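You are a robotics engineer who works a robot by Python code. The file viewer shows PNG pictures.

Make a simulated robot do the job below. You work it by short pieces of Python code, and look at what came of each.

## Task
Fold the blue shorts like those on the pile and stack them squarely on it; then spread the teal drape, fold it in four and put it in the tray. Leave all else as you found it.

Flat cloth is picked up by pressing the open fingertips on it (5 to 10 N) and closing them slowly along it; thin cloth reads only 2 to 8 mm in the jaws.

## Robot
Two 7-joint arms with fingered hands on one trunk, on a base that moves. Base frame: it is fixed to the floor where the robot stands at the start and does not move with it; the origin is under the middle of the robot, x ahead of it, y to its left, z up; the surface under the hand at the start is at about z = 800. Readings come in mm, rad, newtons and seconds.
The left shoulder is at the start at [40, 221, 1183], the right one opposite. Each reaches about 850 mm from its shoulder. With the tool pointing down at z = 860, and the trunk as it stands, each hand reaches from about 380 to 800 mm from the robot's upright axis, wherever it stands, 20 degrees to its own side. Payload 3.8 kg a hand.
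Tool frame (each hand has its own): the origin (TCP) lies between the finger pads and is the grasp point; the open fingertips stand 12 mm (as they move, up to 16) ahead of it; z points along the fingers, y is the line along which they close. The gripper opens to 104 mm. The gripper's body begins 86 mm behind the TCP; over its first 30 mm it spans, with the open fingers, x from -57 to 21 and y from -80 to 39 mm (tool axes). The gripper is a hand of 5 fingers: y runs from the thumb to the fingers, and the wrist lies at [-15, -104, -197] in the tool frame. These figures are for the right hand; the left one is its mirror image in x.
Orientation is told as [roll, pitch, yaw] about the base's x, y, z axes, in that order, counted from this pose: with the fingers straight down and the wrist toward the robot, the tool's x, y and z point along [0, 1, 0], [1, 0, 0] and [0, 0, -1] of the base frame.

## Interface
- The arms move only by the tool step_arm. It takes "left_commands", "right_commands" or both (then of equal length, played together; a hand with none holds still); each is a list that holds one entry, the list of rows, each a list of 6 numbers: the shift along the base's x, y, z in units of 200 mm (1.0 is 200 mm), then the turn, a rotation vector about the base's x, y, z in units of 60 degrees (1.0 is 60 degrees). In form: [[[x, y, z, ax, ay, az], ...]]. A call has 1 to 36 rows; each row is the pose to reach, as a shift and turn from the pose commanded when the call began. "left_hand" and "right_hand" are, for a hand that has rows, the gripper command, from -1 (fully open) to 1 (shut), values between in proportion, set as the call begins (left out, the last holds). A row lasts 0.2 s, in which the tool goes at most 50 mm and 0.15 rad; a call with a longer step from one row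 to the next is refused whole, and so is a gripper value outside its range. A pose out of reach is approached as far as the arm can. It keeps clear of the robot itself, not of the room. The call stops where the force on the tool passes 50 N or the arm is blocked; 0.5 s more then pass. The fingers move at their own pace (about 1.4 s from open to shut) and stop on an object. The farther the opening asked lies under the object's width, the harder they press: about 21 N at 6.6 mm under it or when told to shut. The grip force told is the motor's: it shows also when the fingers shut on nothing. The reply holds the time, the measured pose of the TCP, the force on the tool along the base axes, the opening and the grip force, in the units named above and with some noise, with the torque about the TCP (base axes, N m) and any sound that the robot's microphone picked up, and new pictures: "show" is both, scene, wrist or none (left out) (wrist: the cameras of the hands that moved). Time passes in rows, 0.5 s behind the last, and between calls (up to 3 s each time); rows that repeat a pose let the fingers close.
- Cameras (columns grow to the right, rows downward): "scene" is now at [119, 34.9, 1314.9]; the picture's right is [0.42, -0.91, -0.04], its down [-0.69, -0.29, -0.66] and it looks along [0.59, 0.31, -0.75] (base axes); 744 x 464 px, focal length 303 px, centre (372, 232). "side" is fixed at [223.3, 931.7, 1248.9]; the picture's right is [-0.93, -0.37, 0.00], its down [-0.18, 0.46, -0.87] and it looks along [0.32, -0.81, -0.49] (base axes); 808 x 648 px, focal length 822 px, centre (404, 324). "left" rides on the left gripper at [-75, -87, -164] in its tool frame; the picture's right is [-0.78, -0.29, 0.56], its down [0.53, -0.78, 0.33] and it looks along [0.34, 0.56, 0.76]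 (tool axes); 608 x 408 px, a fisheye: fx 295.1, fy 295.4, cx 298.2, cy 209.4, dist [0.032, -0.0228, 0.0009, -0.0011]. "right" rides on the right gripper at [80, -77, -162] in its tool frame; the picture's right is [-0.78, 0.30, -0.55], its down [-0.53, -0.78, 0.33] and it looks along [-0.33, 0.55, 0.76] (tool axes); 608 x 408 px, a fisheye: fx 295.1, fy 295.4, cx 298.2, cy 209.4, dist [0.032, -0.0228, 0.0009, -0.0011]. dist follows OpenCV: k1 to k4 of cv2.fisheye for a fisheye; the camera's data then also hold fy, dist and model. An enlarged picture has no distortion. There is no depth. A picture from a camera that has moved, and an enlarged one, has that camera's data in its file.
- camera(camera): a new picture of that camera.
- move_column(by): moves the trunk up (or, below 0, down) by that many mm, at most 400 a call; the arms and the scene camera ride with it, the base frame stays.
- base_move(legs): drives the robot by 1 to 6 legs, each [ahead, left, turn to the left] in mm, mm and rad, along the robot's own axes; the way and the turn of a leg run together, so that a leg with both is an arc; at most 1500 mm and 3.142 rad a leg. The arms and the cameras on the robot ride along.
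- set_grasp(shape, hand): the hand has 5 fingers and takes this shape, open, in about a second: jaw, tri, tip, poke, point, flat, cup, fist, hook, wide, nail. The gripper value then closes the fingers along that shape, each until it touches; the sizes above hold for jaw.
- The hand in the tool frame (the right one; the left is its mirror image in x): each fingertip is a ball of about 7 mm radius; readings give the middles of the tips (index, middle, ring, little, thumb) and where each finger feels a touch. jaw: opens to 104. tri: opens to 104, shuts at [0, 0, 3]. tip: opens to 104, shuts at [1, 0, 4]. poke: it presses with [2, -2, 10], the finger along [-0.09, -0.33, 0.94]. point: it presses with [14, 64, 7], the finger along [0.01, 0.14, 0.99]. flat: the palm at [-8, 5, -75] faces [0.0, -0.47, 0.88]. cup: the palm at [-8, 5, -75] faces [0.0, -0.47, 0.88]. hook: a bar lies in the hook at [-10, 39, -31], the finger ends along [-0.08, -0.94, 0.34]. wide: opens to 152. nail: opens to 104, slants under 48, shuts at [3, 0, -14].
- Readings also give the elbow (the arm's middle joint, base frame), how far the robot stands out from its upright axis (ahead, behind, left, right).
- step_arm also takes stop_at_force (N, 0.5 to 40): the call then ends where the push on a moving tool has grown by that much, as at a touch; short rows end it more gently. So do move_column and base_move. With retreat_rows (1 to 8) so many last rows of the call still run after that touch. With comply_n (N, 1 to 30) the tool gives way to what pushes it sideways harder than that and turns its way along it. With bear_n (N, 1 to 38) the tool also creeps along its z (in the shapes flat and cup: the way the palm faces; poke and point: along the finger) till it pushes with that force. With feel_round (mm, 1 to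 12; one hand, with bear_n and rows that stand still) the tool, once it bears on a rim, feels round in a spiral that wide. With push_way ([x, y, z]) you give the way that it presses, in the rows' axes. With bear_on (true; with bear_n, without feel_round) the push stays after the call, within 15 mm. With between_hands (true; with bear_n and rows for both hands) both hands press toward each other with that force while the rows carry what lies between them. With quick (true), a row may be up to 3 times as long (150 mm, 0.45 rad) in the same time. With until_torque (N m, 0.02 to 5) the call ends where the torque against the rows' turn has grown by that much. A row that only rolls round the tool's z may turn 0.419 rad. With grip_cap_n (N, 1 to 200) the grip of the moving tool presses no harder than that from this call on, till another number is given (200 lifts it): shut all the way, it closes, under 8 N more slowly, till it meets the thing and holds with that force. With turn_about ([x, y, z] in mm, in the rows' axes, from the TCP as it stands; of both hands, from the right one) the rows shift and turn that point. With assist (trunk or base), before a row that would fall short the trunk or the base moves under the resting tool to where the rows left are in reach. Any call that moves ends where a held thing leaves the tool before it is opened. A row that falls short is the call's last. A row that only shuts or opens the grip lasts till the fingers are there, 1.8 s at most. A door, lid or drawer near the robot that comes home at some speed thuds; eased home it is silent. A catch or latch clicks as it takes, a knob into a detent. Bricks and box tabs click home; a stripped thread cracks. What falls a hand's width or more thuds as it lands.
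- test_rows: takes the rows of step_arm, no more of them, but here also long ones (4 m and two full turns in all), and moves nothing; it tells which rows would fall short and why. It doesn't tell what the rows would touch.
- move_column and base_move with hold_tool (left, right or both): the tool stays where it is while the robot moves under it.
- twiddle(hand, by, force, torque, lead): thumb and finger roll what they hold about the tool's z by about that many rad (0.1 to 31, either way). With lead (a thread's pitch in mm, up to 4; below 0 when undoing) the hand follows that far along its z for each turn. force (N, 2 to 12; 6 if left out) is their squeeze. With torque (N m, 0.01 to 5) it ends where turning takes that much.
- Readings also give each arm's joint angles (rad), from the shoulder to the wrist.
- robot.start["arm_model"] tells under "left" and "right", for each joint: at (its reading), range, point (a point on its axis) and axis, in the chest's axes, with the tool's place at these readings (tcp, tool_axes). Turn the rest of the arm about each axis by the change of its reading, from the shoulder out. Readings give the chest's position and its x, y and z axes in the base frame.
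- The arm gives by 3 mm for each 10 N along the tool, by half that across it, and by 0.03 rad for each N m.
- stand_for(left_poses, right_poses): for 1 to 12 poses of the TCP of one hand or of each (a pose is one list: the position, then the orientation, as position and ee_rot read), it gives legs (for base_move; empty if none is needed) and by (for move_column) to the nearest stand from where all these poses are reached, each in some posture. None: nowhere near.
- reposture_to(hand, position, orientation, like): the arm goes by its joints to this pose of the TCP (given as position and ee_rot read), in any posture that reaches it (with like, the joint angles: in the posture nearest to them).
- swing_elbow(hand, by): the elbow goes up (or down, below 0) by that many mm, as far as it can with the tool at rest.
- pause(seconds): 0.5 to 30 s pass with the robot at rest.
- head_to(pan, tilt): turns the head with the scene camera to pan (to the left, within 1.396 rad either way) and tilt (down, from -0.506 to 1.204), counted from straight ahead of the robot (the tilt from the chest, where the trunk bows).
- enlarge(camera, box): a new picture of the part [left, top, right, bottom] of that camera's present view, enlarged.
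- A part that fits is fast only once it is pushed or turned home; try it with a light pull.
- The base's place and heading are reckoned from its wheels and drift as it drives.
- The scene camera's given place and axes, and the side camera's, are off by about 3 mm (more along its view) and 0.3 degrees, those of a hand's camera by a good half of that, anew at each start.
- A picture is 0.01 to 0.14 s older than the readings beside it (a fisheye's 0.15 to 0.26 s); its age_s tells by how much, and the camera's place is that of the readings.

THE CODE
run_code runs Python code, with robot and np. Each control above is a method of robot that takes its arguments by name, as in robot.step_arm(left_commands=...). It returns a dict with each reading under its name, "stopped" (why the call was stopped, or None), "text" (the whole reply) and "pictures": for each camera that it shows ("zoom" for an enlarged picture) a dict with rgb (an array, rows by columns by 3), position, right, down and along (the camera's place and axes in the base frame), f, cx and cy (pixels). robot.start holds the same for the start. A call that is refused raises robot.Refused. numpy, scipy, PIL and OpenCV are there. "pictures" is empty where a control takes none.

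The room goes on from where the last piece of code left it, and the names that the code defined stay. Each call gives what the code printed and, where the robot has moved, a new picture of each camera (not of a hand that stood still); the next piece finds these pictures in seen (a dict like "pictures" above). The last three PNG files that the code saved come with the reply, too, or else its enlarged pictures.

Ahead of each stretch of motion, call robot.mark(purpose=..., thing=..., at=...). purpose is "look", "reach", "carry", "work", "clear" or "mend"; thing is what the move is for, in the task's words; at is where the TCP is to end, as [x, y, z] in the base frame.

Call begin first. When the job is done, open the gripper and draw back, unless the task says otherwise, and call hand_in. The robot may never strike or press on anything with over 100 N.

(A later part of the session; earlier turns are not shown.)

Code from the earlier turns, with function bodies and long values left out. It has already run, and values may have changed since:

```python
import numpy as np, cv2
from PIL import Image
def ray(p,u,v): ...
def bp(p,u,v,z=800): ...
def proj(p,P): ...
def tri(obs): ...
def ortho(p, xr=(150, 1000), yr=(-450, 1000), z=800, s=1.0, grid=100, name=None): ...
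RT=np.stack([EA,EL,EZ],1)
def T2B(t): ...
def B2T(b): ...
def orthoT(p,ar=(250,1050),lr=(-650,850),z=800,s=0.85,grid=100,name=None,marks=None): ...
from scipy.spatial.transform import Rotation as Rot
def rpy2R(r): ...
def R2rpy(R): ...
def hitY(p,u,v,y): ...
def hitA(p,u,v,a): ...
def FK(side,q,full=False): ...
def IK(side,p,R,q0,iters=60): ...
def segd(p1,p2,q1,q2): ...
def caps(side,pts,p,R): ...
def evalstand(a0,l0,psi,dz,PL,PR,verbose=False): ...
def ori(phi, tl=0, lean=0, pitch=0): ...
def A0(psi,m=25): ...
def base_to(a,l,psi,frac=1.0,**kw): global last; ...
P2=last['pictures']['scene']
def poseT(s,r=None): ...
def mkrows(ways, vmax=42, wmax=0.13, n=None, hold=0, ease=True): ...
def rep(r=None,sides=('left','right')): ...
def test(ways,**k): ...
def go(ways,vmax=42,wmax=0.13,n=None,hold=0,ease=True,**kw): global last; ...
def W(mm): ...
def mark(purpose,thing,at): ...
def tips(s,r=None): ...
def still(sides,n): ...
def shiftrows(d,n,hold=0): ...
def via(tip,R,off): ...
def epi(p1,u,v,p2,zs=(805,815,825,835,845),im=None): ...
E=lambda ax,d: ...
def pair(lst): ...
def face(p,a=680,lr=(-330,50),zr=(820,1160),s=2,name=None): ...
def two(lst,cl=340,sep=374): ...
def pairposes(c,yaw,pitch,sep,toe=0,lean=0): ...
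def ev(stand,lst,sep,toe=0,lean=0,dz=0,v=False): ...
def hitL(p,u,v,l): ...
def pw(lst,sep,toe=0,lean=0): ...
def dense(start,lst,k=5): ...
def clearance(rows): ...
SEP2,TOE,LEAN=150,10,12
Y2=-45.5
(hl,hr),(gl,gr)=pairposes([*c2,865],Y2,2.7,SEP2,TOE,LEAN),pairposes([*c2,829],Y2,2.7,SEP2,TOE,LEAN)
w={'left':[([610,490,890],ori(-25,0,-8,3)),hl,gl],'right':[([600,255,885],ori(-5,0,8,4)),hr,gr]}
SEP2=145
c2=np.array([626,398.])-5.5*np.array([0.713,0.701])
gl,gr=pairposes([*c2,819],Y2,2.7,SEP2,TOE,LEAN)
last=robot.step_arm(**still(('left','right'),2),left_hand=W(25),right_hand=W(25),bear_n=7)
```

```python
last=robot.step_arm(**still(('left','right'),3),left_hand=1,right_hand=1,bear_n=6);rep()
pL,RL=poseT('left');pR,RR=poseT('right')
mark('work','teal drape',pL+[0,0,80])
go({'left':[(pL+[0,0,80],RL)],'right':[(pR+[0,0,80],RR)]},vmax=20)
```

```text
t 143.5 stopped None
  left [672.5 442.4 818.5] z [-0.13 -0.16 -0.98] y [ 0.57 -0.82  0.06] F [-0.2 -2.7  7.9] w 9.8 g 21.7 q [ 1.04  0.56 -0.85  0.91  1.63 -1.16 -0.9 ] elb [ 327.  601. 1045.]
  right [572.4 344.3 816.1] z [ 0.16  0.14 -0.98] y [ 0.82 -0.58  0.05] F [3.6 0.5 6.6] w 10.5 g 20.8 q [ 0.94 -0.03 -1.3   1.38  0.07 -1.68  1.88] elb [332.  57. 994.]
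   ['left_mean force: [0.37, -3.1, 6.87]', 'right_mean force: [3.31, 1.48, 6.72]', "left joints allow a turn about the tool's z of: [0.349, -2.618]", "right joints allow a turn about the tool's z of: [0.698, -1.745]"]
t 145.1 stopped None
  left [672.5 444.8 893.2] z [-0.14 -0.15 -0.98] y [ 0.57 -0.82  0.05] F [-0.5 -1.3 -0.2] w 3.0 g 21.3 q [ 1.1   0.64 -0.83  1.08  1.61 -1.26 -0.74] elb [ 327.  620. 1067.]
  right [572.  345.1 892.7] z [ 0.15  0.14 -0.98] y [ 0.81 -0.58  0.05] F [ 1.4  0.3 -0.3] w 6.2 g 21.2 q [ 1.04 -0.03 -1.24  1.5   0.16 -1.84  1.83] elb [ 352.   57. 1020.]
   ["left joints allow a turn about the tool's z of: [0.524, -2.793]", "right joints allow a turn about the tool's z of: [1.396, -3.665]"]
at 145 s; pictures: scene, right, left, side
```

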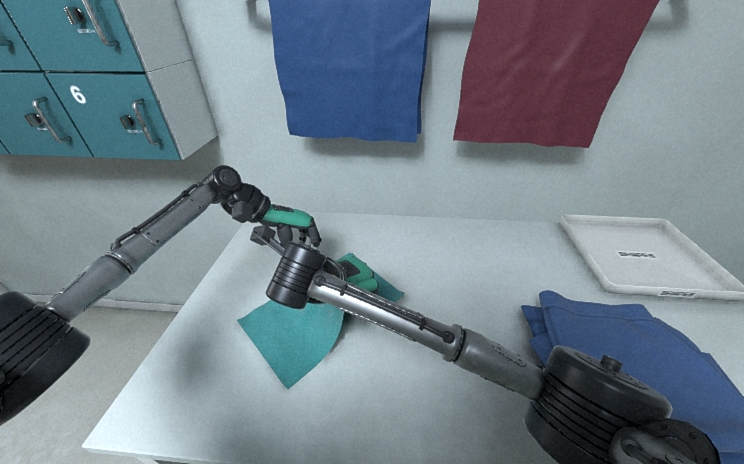

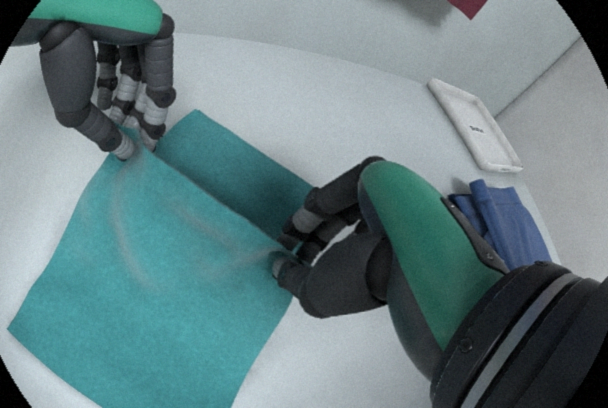

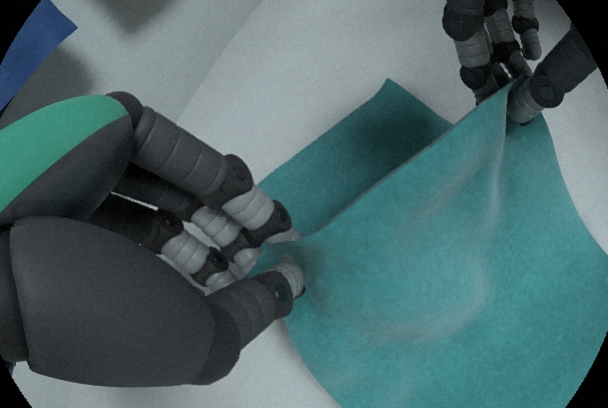

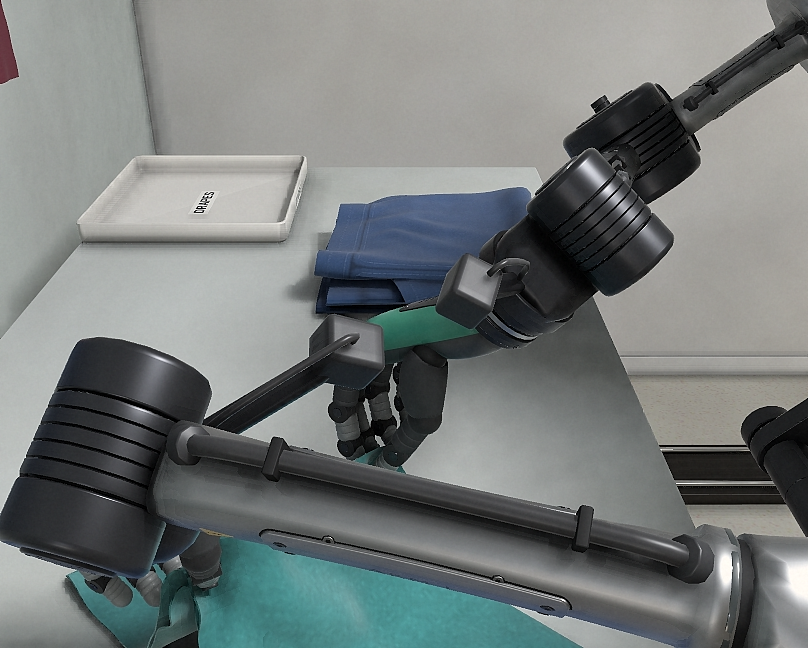

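```python
robot.enlarge(camera='side',box=[110,530,260,648]);
robot.enlarge(camera='left',box=[200,190,380,408]);
```

```text
at 145 s; pictures: 254_zoom.png, 255_zoom.png
```

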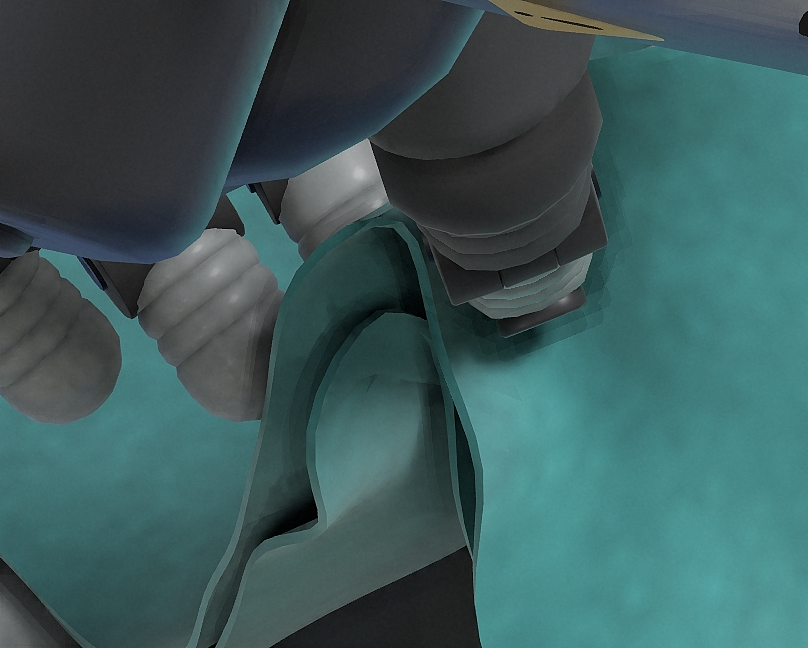

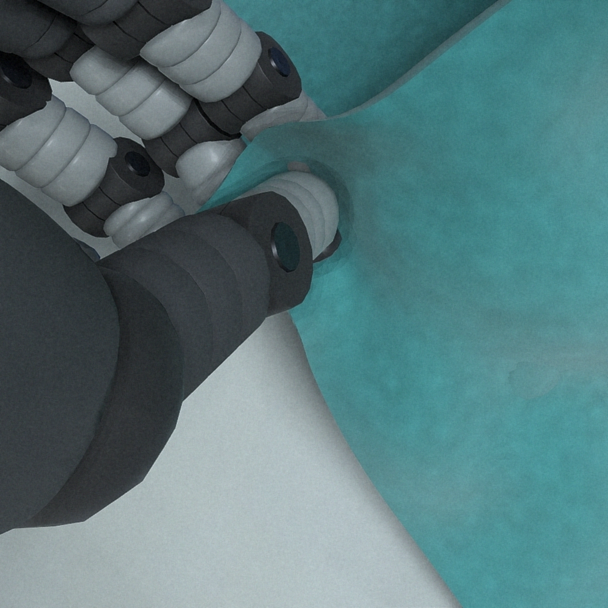

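```python
outl=np.array([[245,0],[245,-100],[228,-200],[180,-275],[110,-295],[0,-260]],float)
def legclear(a0,l0,psi):
    P=np.vstack([outl[i]+(outl[i+1]-outl[i])*t for i in range(len(outl)-1) for t in np.linspace(0,1,10)])@E('z',psi)[:2,:2].T+[a0,l0]
    return np.linalg.norm(P-[362,-503],axis=1).min()-25
for l0 in (-170,-200,-230,-260):
  for psi in (0,-5,-10,-15):
    a0=120;out=[]
    for c,p in (([915,-366,990],50),([840,-366,915],45),([765,-366,840],30)):
        pl,pr=pairposes(c,0,p,142,TOE,LEAN)
        for s,pp,sg in(('left',pl,1),('right',pr,-1)):
            wr_=pp[0]+pp[1]@[15*sg,-104,-197];sh=np.array([a0,l0,1183])+E('z',psi)@[40,221*sg,0];out.append(round(np.linalg.norm(wr_-sh)))
    print(l0,psi,round(legclear(a0,l0,psi)),out)
```

```text
-170 0 60 [630, 581, 588, 534, 557, 500]
-170 -5 70 [612, 598, 570, 551, 540, 516]
-170 -10 79 [593, 617, 552, 568, 523, 533]
-170 -15 84 [574, 636, 534, 586, 506, 550]
-200 0 42 [618, 575, 574, 528, 543, 493]
-200 -5 52 [599, 593, 556, 545, 526, 510]
-200 -10 58 [580, 612, 538, 563, 509, 527]
-200 -15 64 [562, 631, 520, 581, 491, 545]
-230 0 26 [607, 571, 562, 523, 530, 489]
-230 -5 34 [588, 590, 544, 541, 513, 506]
-230 -10 39 [569, 609, 526, 559, 496, 523]
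-230 -15 51 [550, 628, 508, 577, 478, 541]
-260 0 10 [597, 569, 551, 521, 519, 486]
-260 -5 15 [578, 588, 533, 539, 501, 503]
-260 -10 26 [559, 607, 515, 557, 484, 521]
-260 -15 38 [540, 626, 497, 575, 467, 538]
at 145 s; pictures: none, as the robot has not moved
```

```python
pL,RL=poseT('left');pR,RR=poseT('right');cc=(pL+pR)/2;SEP2=float(np.linalg.norm(pL-pR));d0=pL-pR;y0=np.degrees(np.arctan2(-d0[0],d0[1]));print(cc,SEP2,y0)
w=pw(dense((cc,y0,2.7),[([625,392,990],-42,8),([660,310,1075],-20,22),([720,170,1090],6,35)]),SEP2,TOE,LEAN)
if test(w,vmax=26):
    mark('carry','teal drape',w['left'][-1][0])
    go(w,vmax=26)
    robot.enlarge(camera='side',box=[60,20,400,360]);
```

```text
[622.26345488 394.90608405 892.95      ] 141.56461422262268 -45.22277243129123
19 rows: ['every row is in reach']
t 149.8 stopped None
  left [ 712.9  239.7 1090.2] z [ 0.55 -0.15 -0.82] y [ 0.82 -0.09  0.57] F [ 0.6 -2.1  1. ] w 2.0 g 20.6 q [ 1.18  0.39 -0.96  1.74  0.18 -1.18  0.98] elb [ 362.  551. 1066.]
  right [ 727.    99.4 1089.3] z [ 0.5   0.26 -0.83] y [0.79 0.26 0.56] F [-1.1  0.4  0.6] w 6.0 g 21.6 q [ 1.25  0.9  -1.02  1.76  0.78 -0.69  0.67] elb [ 301. -193. 1116.]
   ["left joints allow a turn about the tool's z of: [2.618, -1.92]", "right joints allow a turn about the tool's z of: [2.793, -0.349]"]
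at 150 s; pictures: scene, right, left, side, 258_zoom.png
```

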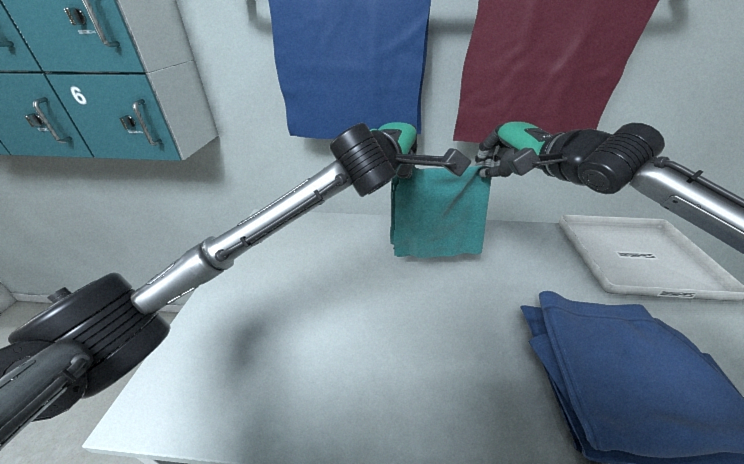

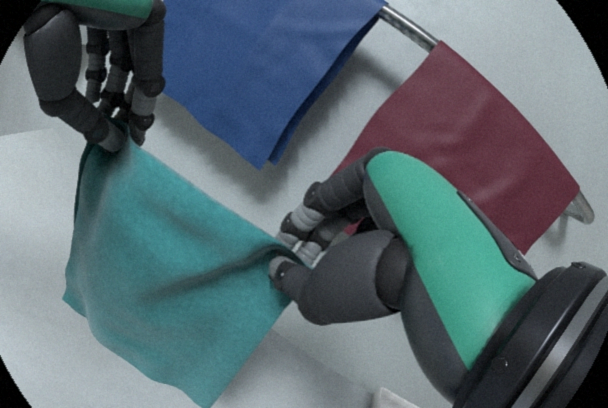

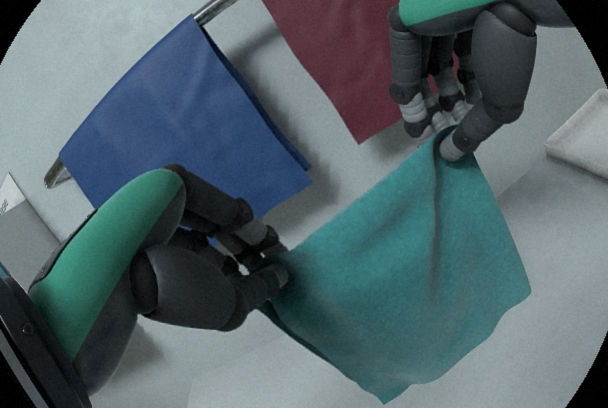

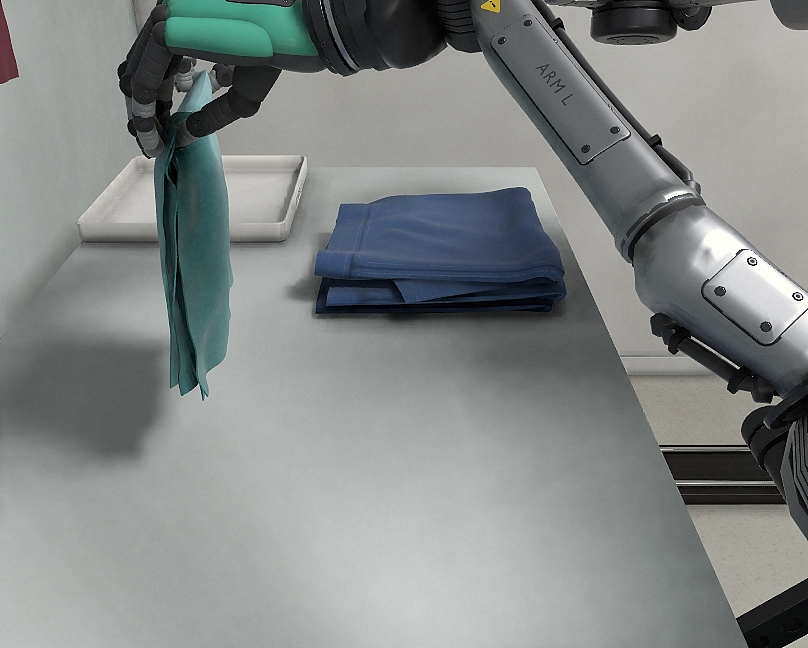

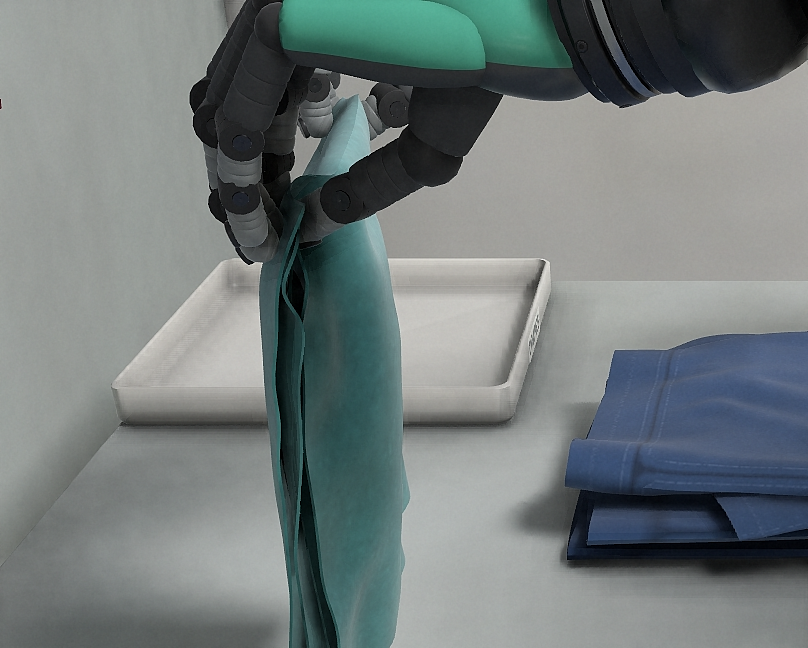

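```python
# scene camera pose of the picture taken at 81 s (pan -0.35, tilt 0.85, base at 72,240): use the stored zoom's place
def full_from(base_T,psi,ref=P2,ref_base=(104,417,30.2)):
    Rz=E('z',psi-ref_base[2]);p=dict(ref)
    p['position']=T2B(Rz@(B2T(ref['position'])-[ref_base[0],ref_base[1],0])+[base_T[0],base_T[1],0])
    for k in('right','down','along'):p[k]=T2B(Rz@B2T(ref[k]))
    return p
pp=full_from((-54,1),-1.1)
for nm,(u,v) in {'wall base1':(512,232),'wall base2':(625,372),'strip a':(488,365),'strip b':(524,349),'strip c':(524,437),'strip d':(560,408),'leg foot':(437,323)}.items():print(nm,np.round(B2T(bp(pp,u,v,0))))
robot.enlarge(camera='side',box=[640,420,808,530]);
```

```text
wall base1 [  665. -1126.     0.]
wall base2 [  -89. -1134.     0.]
strip a [ 136. -616.    0.]
strip b [ 136. -797.    0.]
strip c [-119. -600.    0.]
strip d [ -94. -789.    0.]
leg foot [ 364. -503.    0.]
at 151 s; pictures: 260_zoom.png
```

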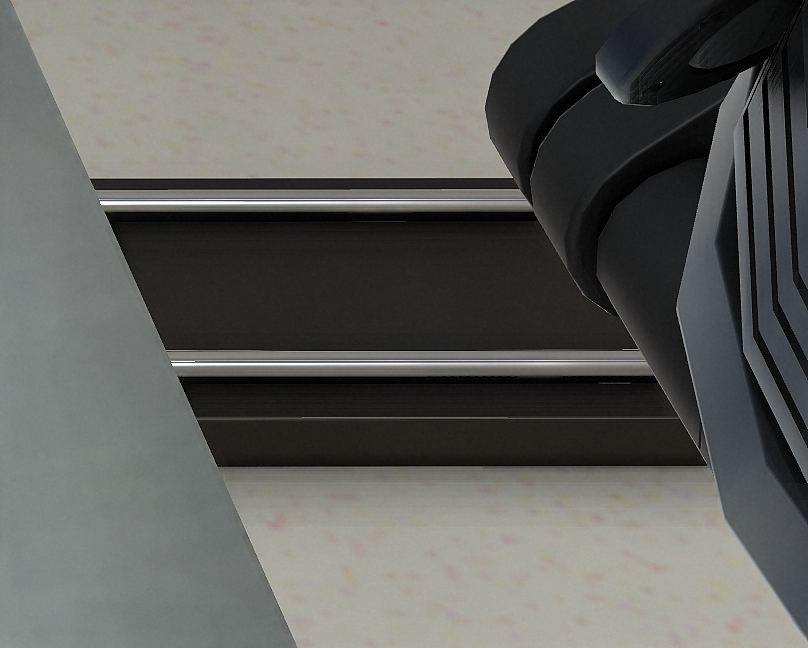

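```python
mark('carry','teal drape',[760,-268,1090])
r=base_to(118,-198,-6);rep()
Sc=r['pictures']['scene']
cl=robot.camera(camera='left')['pictures']['left'];cr=robot.camera(camera='right')['pictures']['right']
ims=[orthoT(p,ar=(660,1030),lr=(-600,-180),z=832,s=1.0,grid=50) for p in (Sc,cl,cr)]
Image.fromarray(np.hstack(ims)).save('o.png')
```

```text
leg [ 6.92760e+01 -4.34703e+02 -1.05000e-01] stopped None -> base T [ 117. -190.] -5.5
t 153.6 stopped None
  left [ 759.6 -251.5 1090.2] z [ 0.53 -0.2  -0.82] y [ 0.81 -0.17  0.57] F [ 0.7 -2.2  1.2] w 2.0 g 21.1 q [ 1.18  0.39 -0.96  1.74  0.18 -1.18  0.97] elb [ 440.   93. 1066.]
  right [ 760.  -392.5 1089.4] z [ 0.52  0.21 -0.83] y [0.81 0.18 0.56] F [-0.9  1.5  0.7] w 6.0 g 21.3 q [ 1.25  0.9  -1.02  1.76  0.78 -0.69  0.67] elb [ 307. -643. 1116.]
at 154 s; pictures: scene, right, left, side, o.png
```

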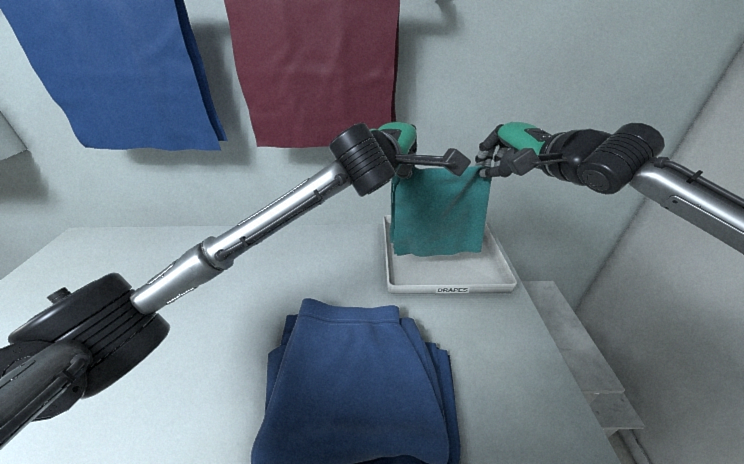

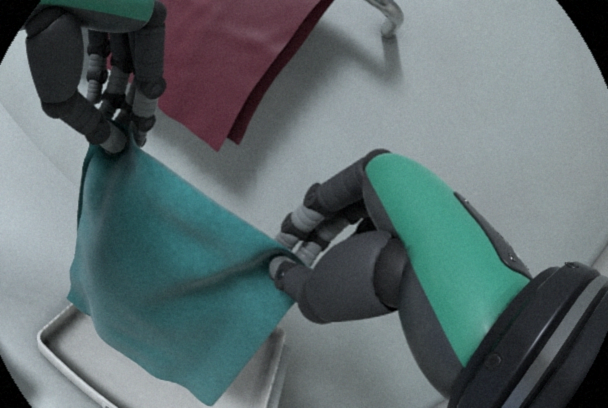

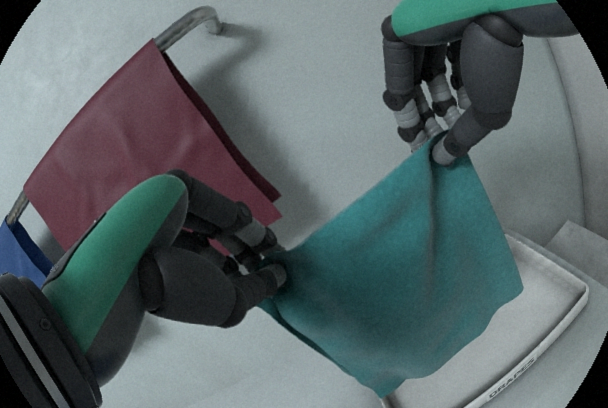

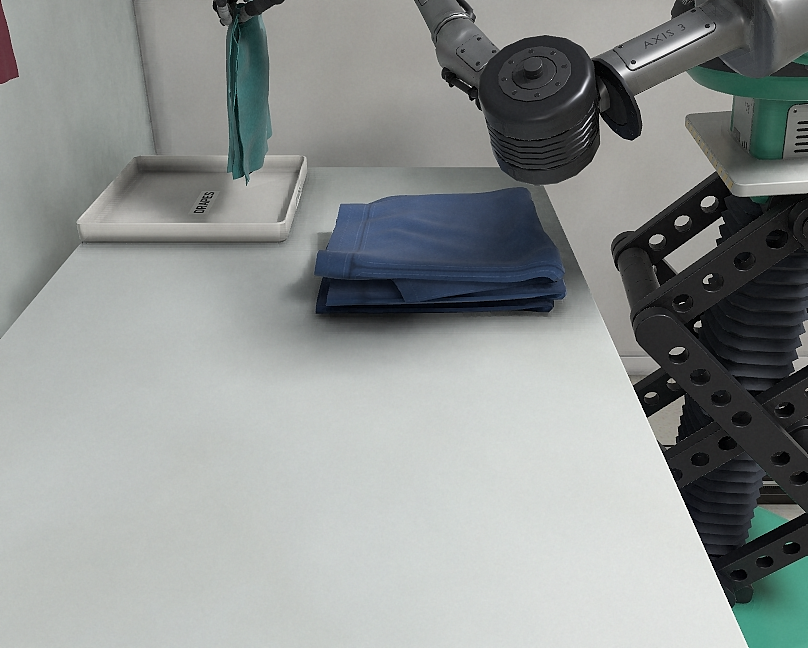

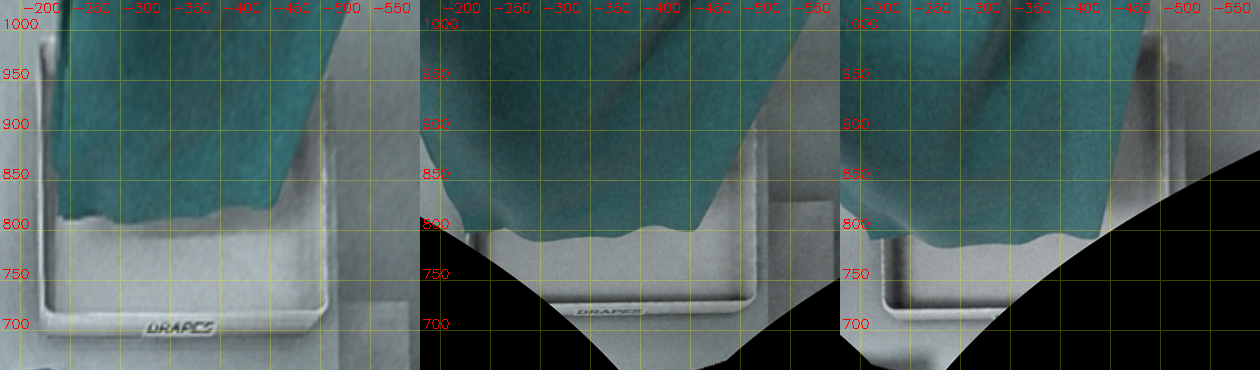

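```python
sd=seen['side']
print('bottom',hitL(sd,247,183,-229),hitL(sd,229,173,-229),hitL(sd,236,178,-229),'pinch',hitL(sd,232,20,-245))
X,e=tri([(cl,524,290),(cr,211,405)]);print('bottom right',np.round(B2T(X)),e)
pL,RL=poseT('left');pR,RR=poseT('right');cc=(pL+pR)/2;SEP2=140.
for a_,p_ in ((925,45),(935,40),(935,50),(945,45),(955,45)):
    print(a_,p_,end=' ');test(pw(dense((cc,0,35),[([a_,-360,1012],0,p_)]),SEP2,TOE,LEAN))
print(np.round(B2T(bp(cr,220,152,1040))),[np.round(B2T(x)) for x in [tri([(cr,220,152),(cl,281,218)])[0]]])
```

```text
bottom [ 752.37328337 -229.          886.12043203] [ 774.16665788 -229.          899.55155091] [ 765.87373946 -229.          892.85892788] pinch [ 754.30955049 -245.         1083.19320302]
bottom right [ 749. -421.  918.] [0.2, 0.2]
925 45 6 rows: ['every row is in reach']
935 40 6 rows: ['every row is in reach']
935 50 6 rows: ['every row is in reach']
945 45 6 rows: ['every row is in reach']
955 45 6 rows: ['left hand would fall short: row 6 (row 6: the arm is stretched; short by 11.0 mm and 0.017 rad; the last pose is in reach with the trunk moved by -150.0 mm; with assist the robot looks for a place from which the rows are in reach)', 'right hand would fall short: row 6 (row 6: the arm is stretched; short by 9.0 mm and 0.0 rad; the last pose is in reach with the trunk moved by -150.0 mm; with assist the robot looks for a place from which the rows are in reach)']
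[ 986. -257. 1040.] [array([1048., -239., 1018.])]
at 154 s; pictures: scene, side
```

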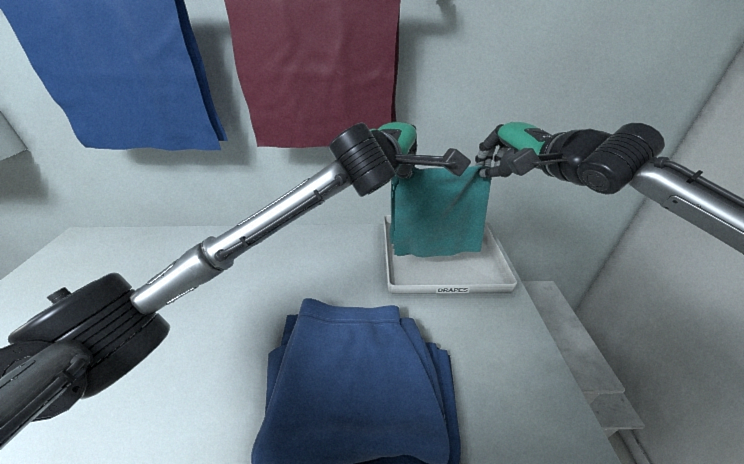

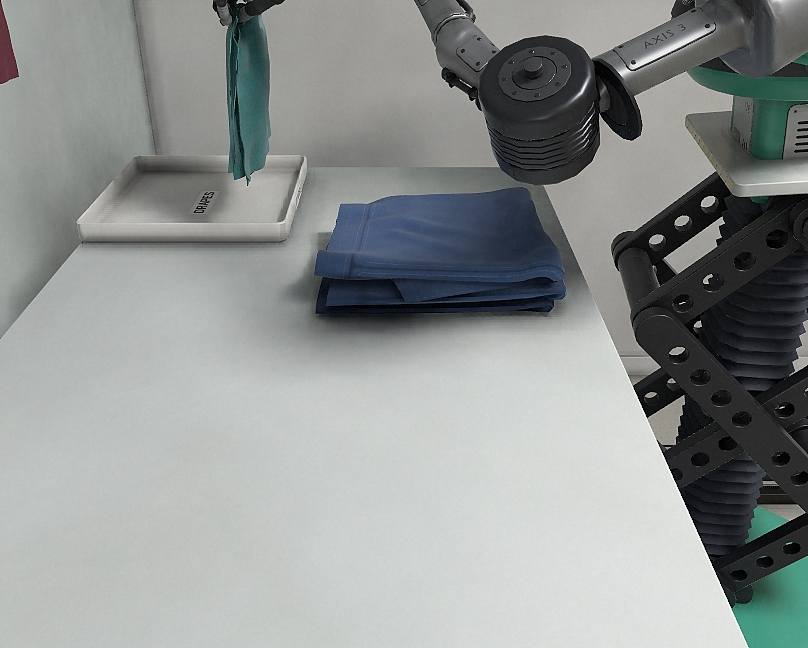

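```python
Zc=robot.enlarge(camera='scene',box=[365,130,525,290])['pictures']['zoom']
Image.fromarray(np.hstack([face(Zc,a_,lr=(-460,-190),zr=(860,1140),s=2.2) for a_ in (750,770)])).save('f.png')
Image.fromarray(robot.enlarge(camera='side',box=[170,0,330,200])['pictures']['zoom']['rgb']).save('s.png')
```

```text
at 154 s; pictures: f.png, s.png
```

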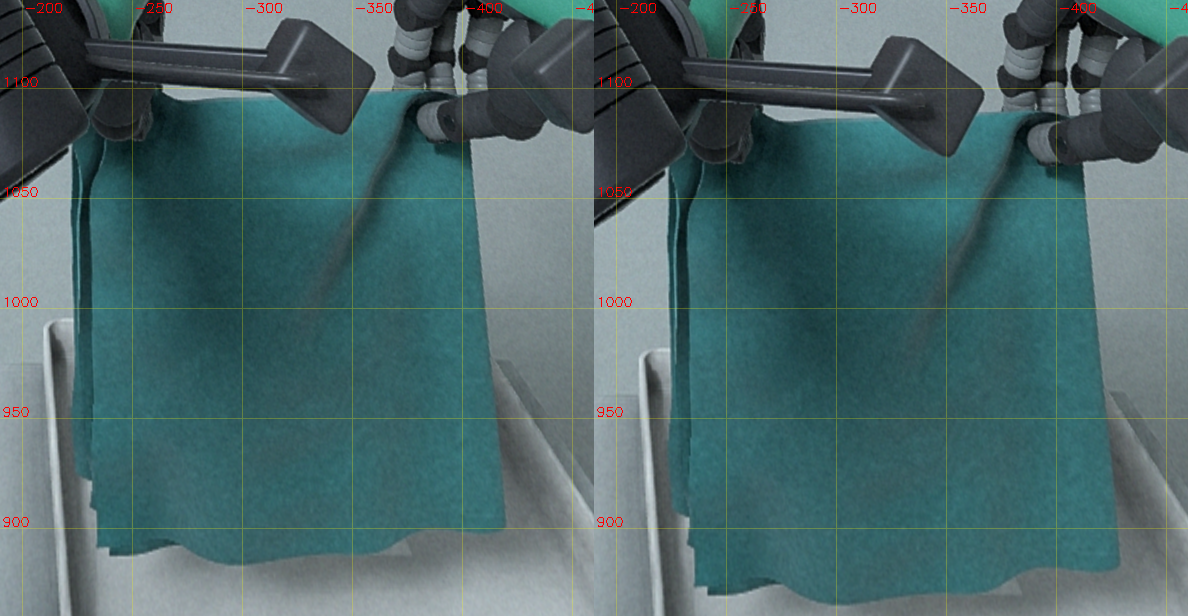

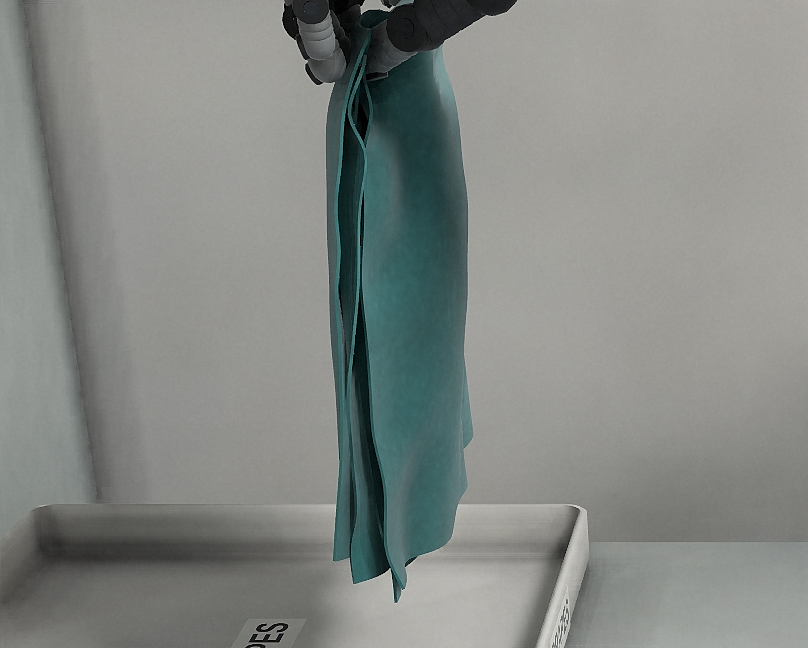

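```python
lst=[([890,-352,1060],1,42),([944,-361,1022],1,46),([938,-361,1002],1,46),([900,-361,962],2,42),([845,-361,908],3,32),([800,-361,866],4,20),([772,-361,840],4,13)]
w=pw(dense((cc,0,35),lst,k=3),SEP2,TOE,LEAN)
if test(w,vmax=22):
    mark('carry','teal drape',w['left'][-1][0])
    w=pw(dense((cc,0,35),lst[:4],k=4),SEP2,TOE,LEAN)
    go(w,vmax=20)
    robot.enlarge(camera='side',box=[60,60,330,260]);
```

```text
25 rows: ['every row is in reach']
t 158.7 stopped None
  left [ 897.3 -292.4  961.9] z [ 0.64 -0.18 -0.75] y [ 0.74 -0.15  0.66] F [ 0.2 -1.1  1.6] w 2.0 g 21.2 q [ 1.3   0.06 -1.31  0.79 -0.2  -0.56  1.46] elb [ 453.  -10. 1085.]
  right [ 901.3 -432.1  961.5] z [ 0.62  0.22 -0.75] y [0.73 0.2  0.66] F [-1.5 -0.4  0.9] w 5.0 g 21.0 q [ 1.2   0.43 -0.97  0.79  1.78 -0.22 -0.76] elb [ 380. -535. 1073.]
   ["left joints allow a turn about the tool's z of: [1.047, -0.698]", "right joints allow a turn about the tool's z of: [0.0, 0.0]"]
at 159 s; pictures: scene, right, left, side, 275_zoom.png
```

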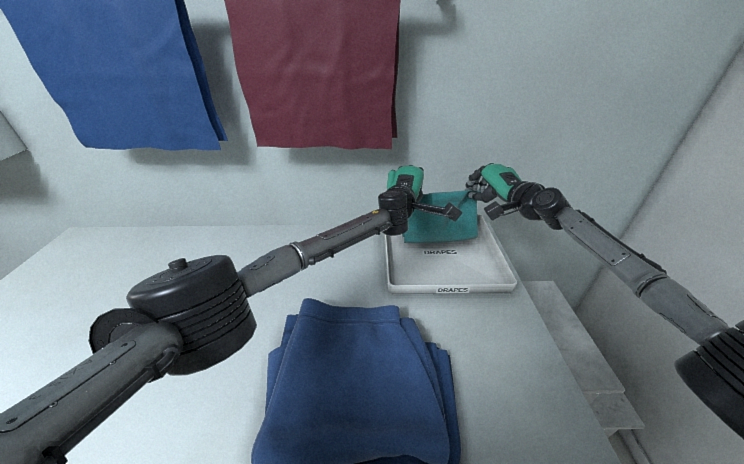

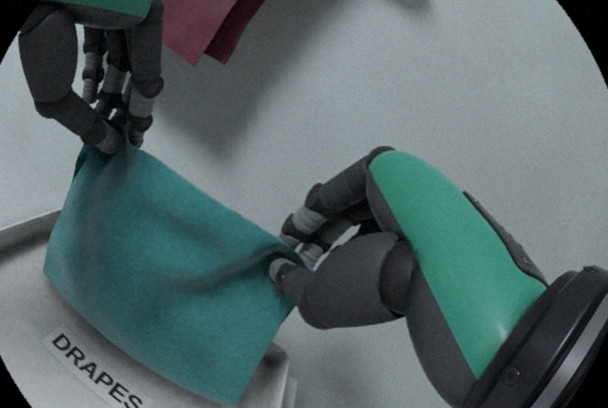

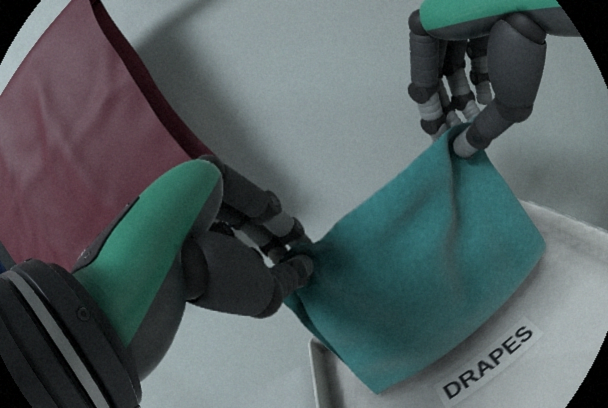

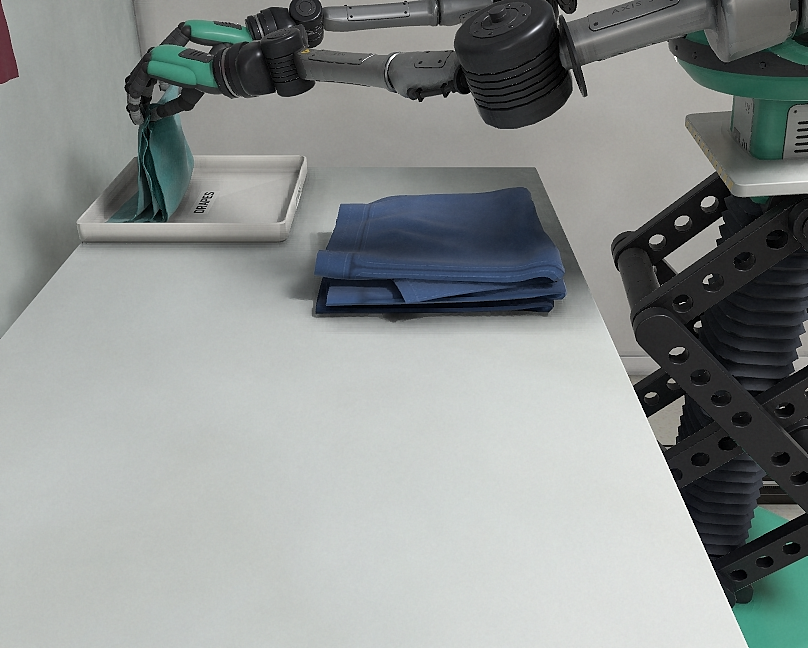

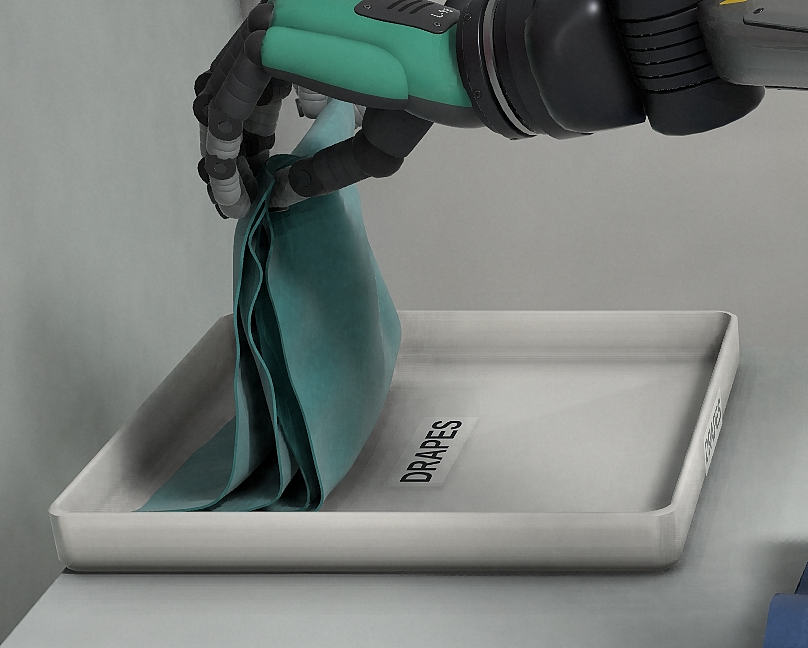

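```python
pL,RL=poseT('left');pR,RR=poseT('right');cc=(pL+pR)/2
lst=[([845,-361,916],3,33),([795,-361,870],4,21),([765,-361,843],4,13)]
w=pw(dense((cc,2,42),lst,k=4),SEP2,TOE,LEAN)
if test(w,vmax=16):
    go(w,vmax=16)
    robot.enlarge(camera='side',box=[60,100,330,260]);
    print(np.round(tips('left')),np.round(tips('right')))
```

```text
14 rows: ['every row is in reach']
t 162.8 stopped None
  left [ 759.5 -291.1  843.1] z [ 0.2  -0.19 -0.96] y [ 0.97 -0.1   0.22] F [ 0.6 -0.8  0. ] w 2.0 g 21.2 q [ 1.14  0.23 -1.32  1.24  0.31 -0.94  1.26] elb [ 437.   43. 1043.]
  right [ 770.  -430.5  843.4] z [ 0.17  0.23 -0.96] y [0.94 0.24 0.23] F [-1.  -0.   0.3] w 5.0 g 20.5 q [ 1.28  0.74 -1.47  1.22  1.42 -0.43  0.14] elb [ 339. -608. 1097.]
   ["left joints allow a turn about the tool's z of: [0.698, -1.222]", "right joints allow a turn about the tool's z of: [0.0, 0.0]"]
[[ 770. -298.  842.]
 [ 768. -281.  840.]
 [ 766. -264.  839.]
 [ 767. -248.  849.]
 [ 757. -292.  841.]] [[ 779. -420.  844.]
 [ 784. -437.  840.]
 [ 781. -455.  840.]
 [ 786. -472.  849.]
 [ 766. -429.  842.]]
at 163 s; pictures: scene, right, left, side, 279_zoom.png
```

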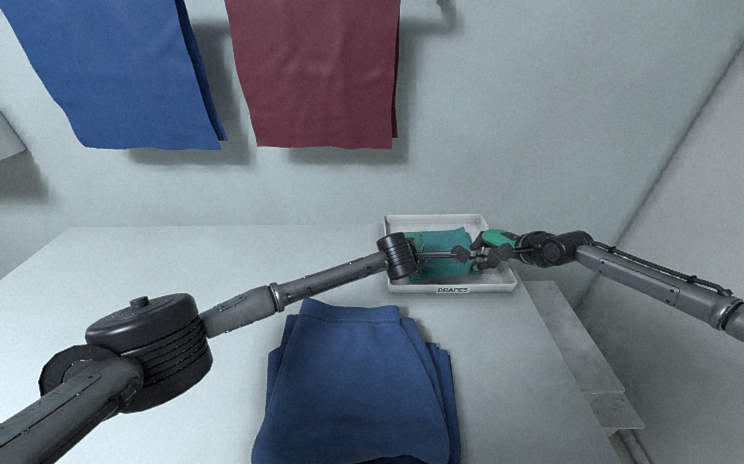

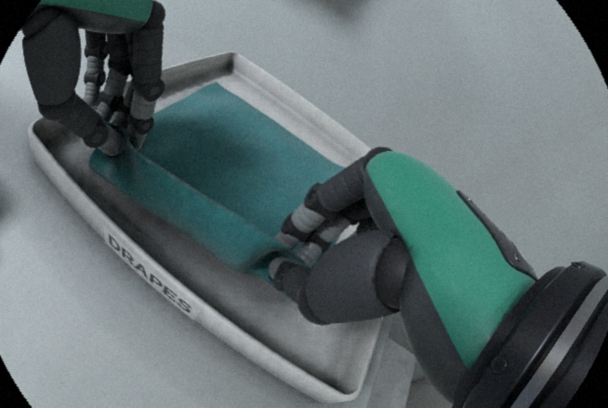

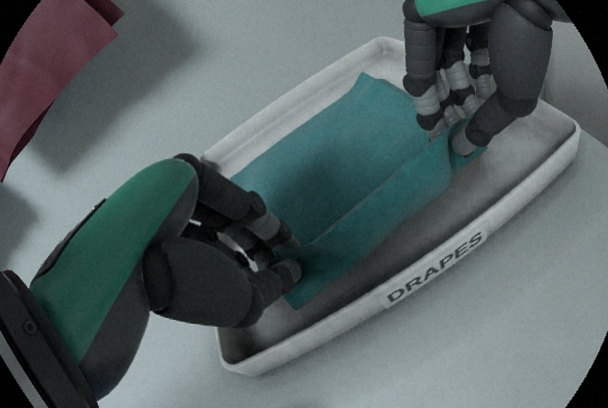

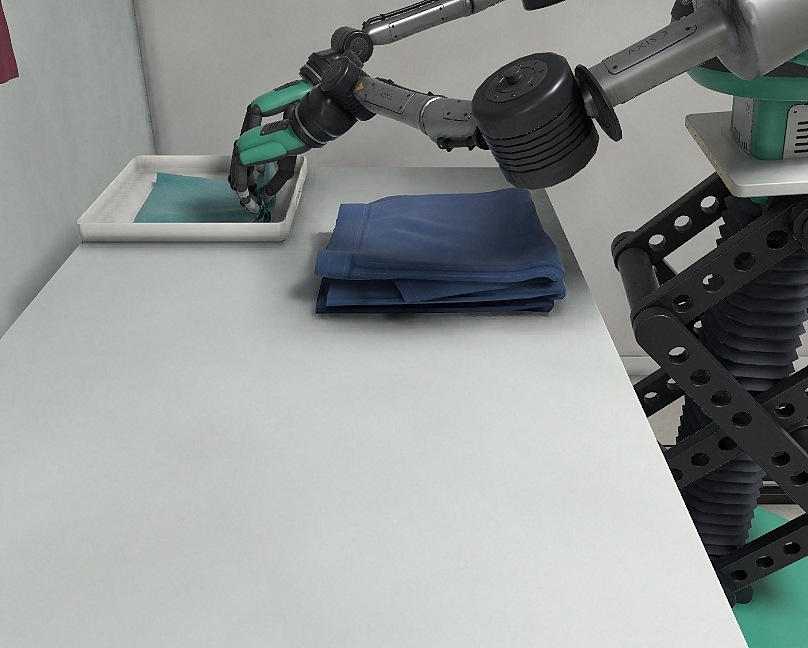

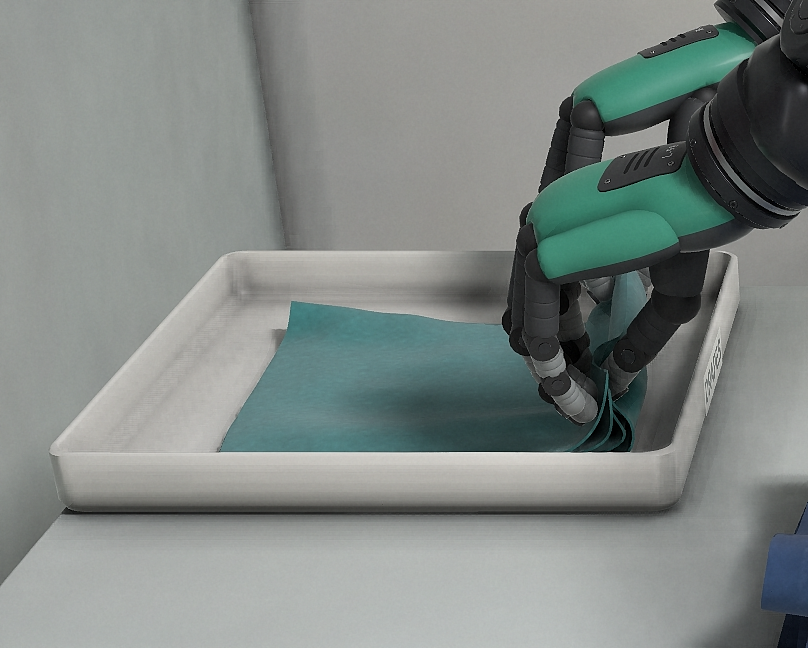

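```python
Zs=robot.enlarge(camera='side',box=[60,100,330,260])['pictures']['zoom']
print(np.round(B2T(bp(Zs,291,302,815))),np.round(B2T(bp(seen['right'],217,83,812))),np.round(B2T(bp(seen['left'],361,73,815))))
pL,RL=poseT('left');pR,RR=poseT('right');cc=(pL+pR)/2
w=pw(dense((cc,4,13),[([769,-362,833],3,21),([780,-363,828],3,27)],k=3),SEP2,TOE,LEAN)
if test(w,vmax=8,wmax=0.07):
    mark('carry','teal drape',w['left'][-1][0])
    go(w,vmax=8,wmax=0.07)
    Zs=robot.enlarge(camera='side',box=[60,100,330,260])['pictures']['zoom']
```

```text
[ 943. -476.  815.] [ 938. -249.  812.] [ 976. -453.  815.]
5 rows: ['every row is in reach']
t 164.4 stopped None
  left [ 774.9 -294.1  829.7] z [ 0.42 -0.19 -0.89] y [ 0.88 -0.13  0.45] F [-0.4 -1.7  2. ] w 2.0 g 20.9 q [ 1.06  0.22 -1.35  1.21 -0.1  -0.82  1.46] elb [ 424.   40. 1021.]
  right [ 782.9 -432.9  828.6] z [ 0.4   0.22 -0.89] y [0.87 0.22 0.44] F [-2.1  1.3  1.7] w 5.0 g 20.9 q [ 1.13  0.75 -1.39  1.23  1.   -0.15  0.39] elb [ 323. -608. 1067.]
   ["left joints allow a turn about the tool's z of: [1.745, -1.222]", "right joints allow a turn about the tool's z of: [0.0, 0.0]"]
at 164 s; pictures: scene, right, left, side, 281_zoom.png, 284_zoom.png
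```

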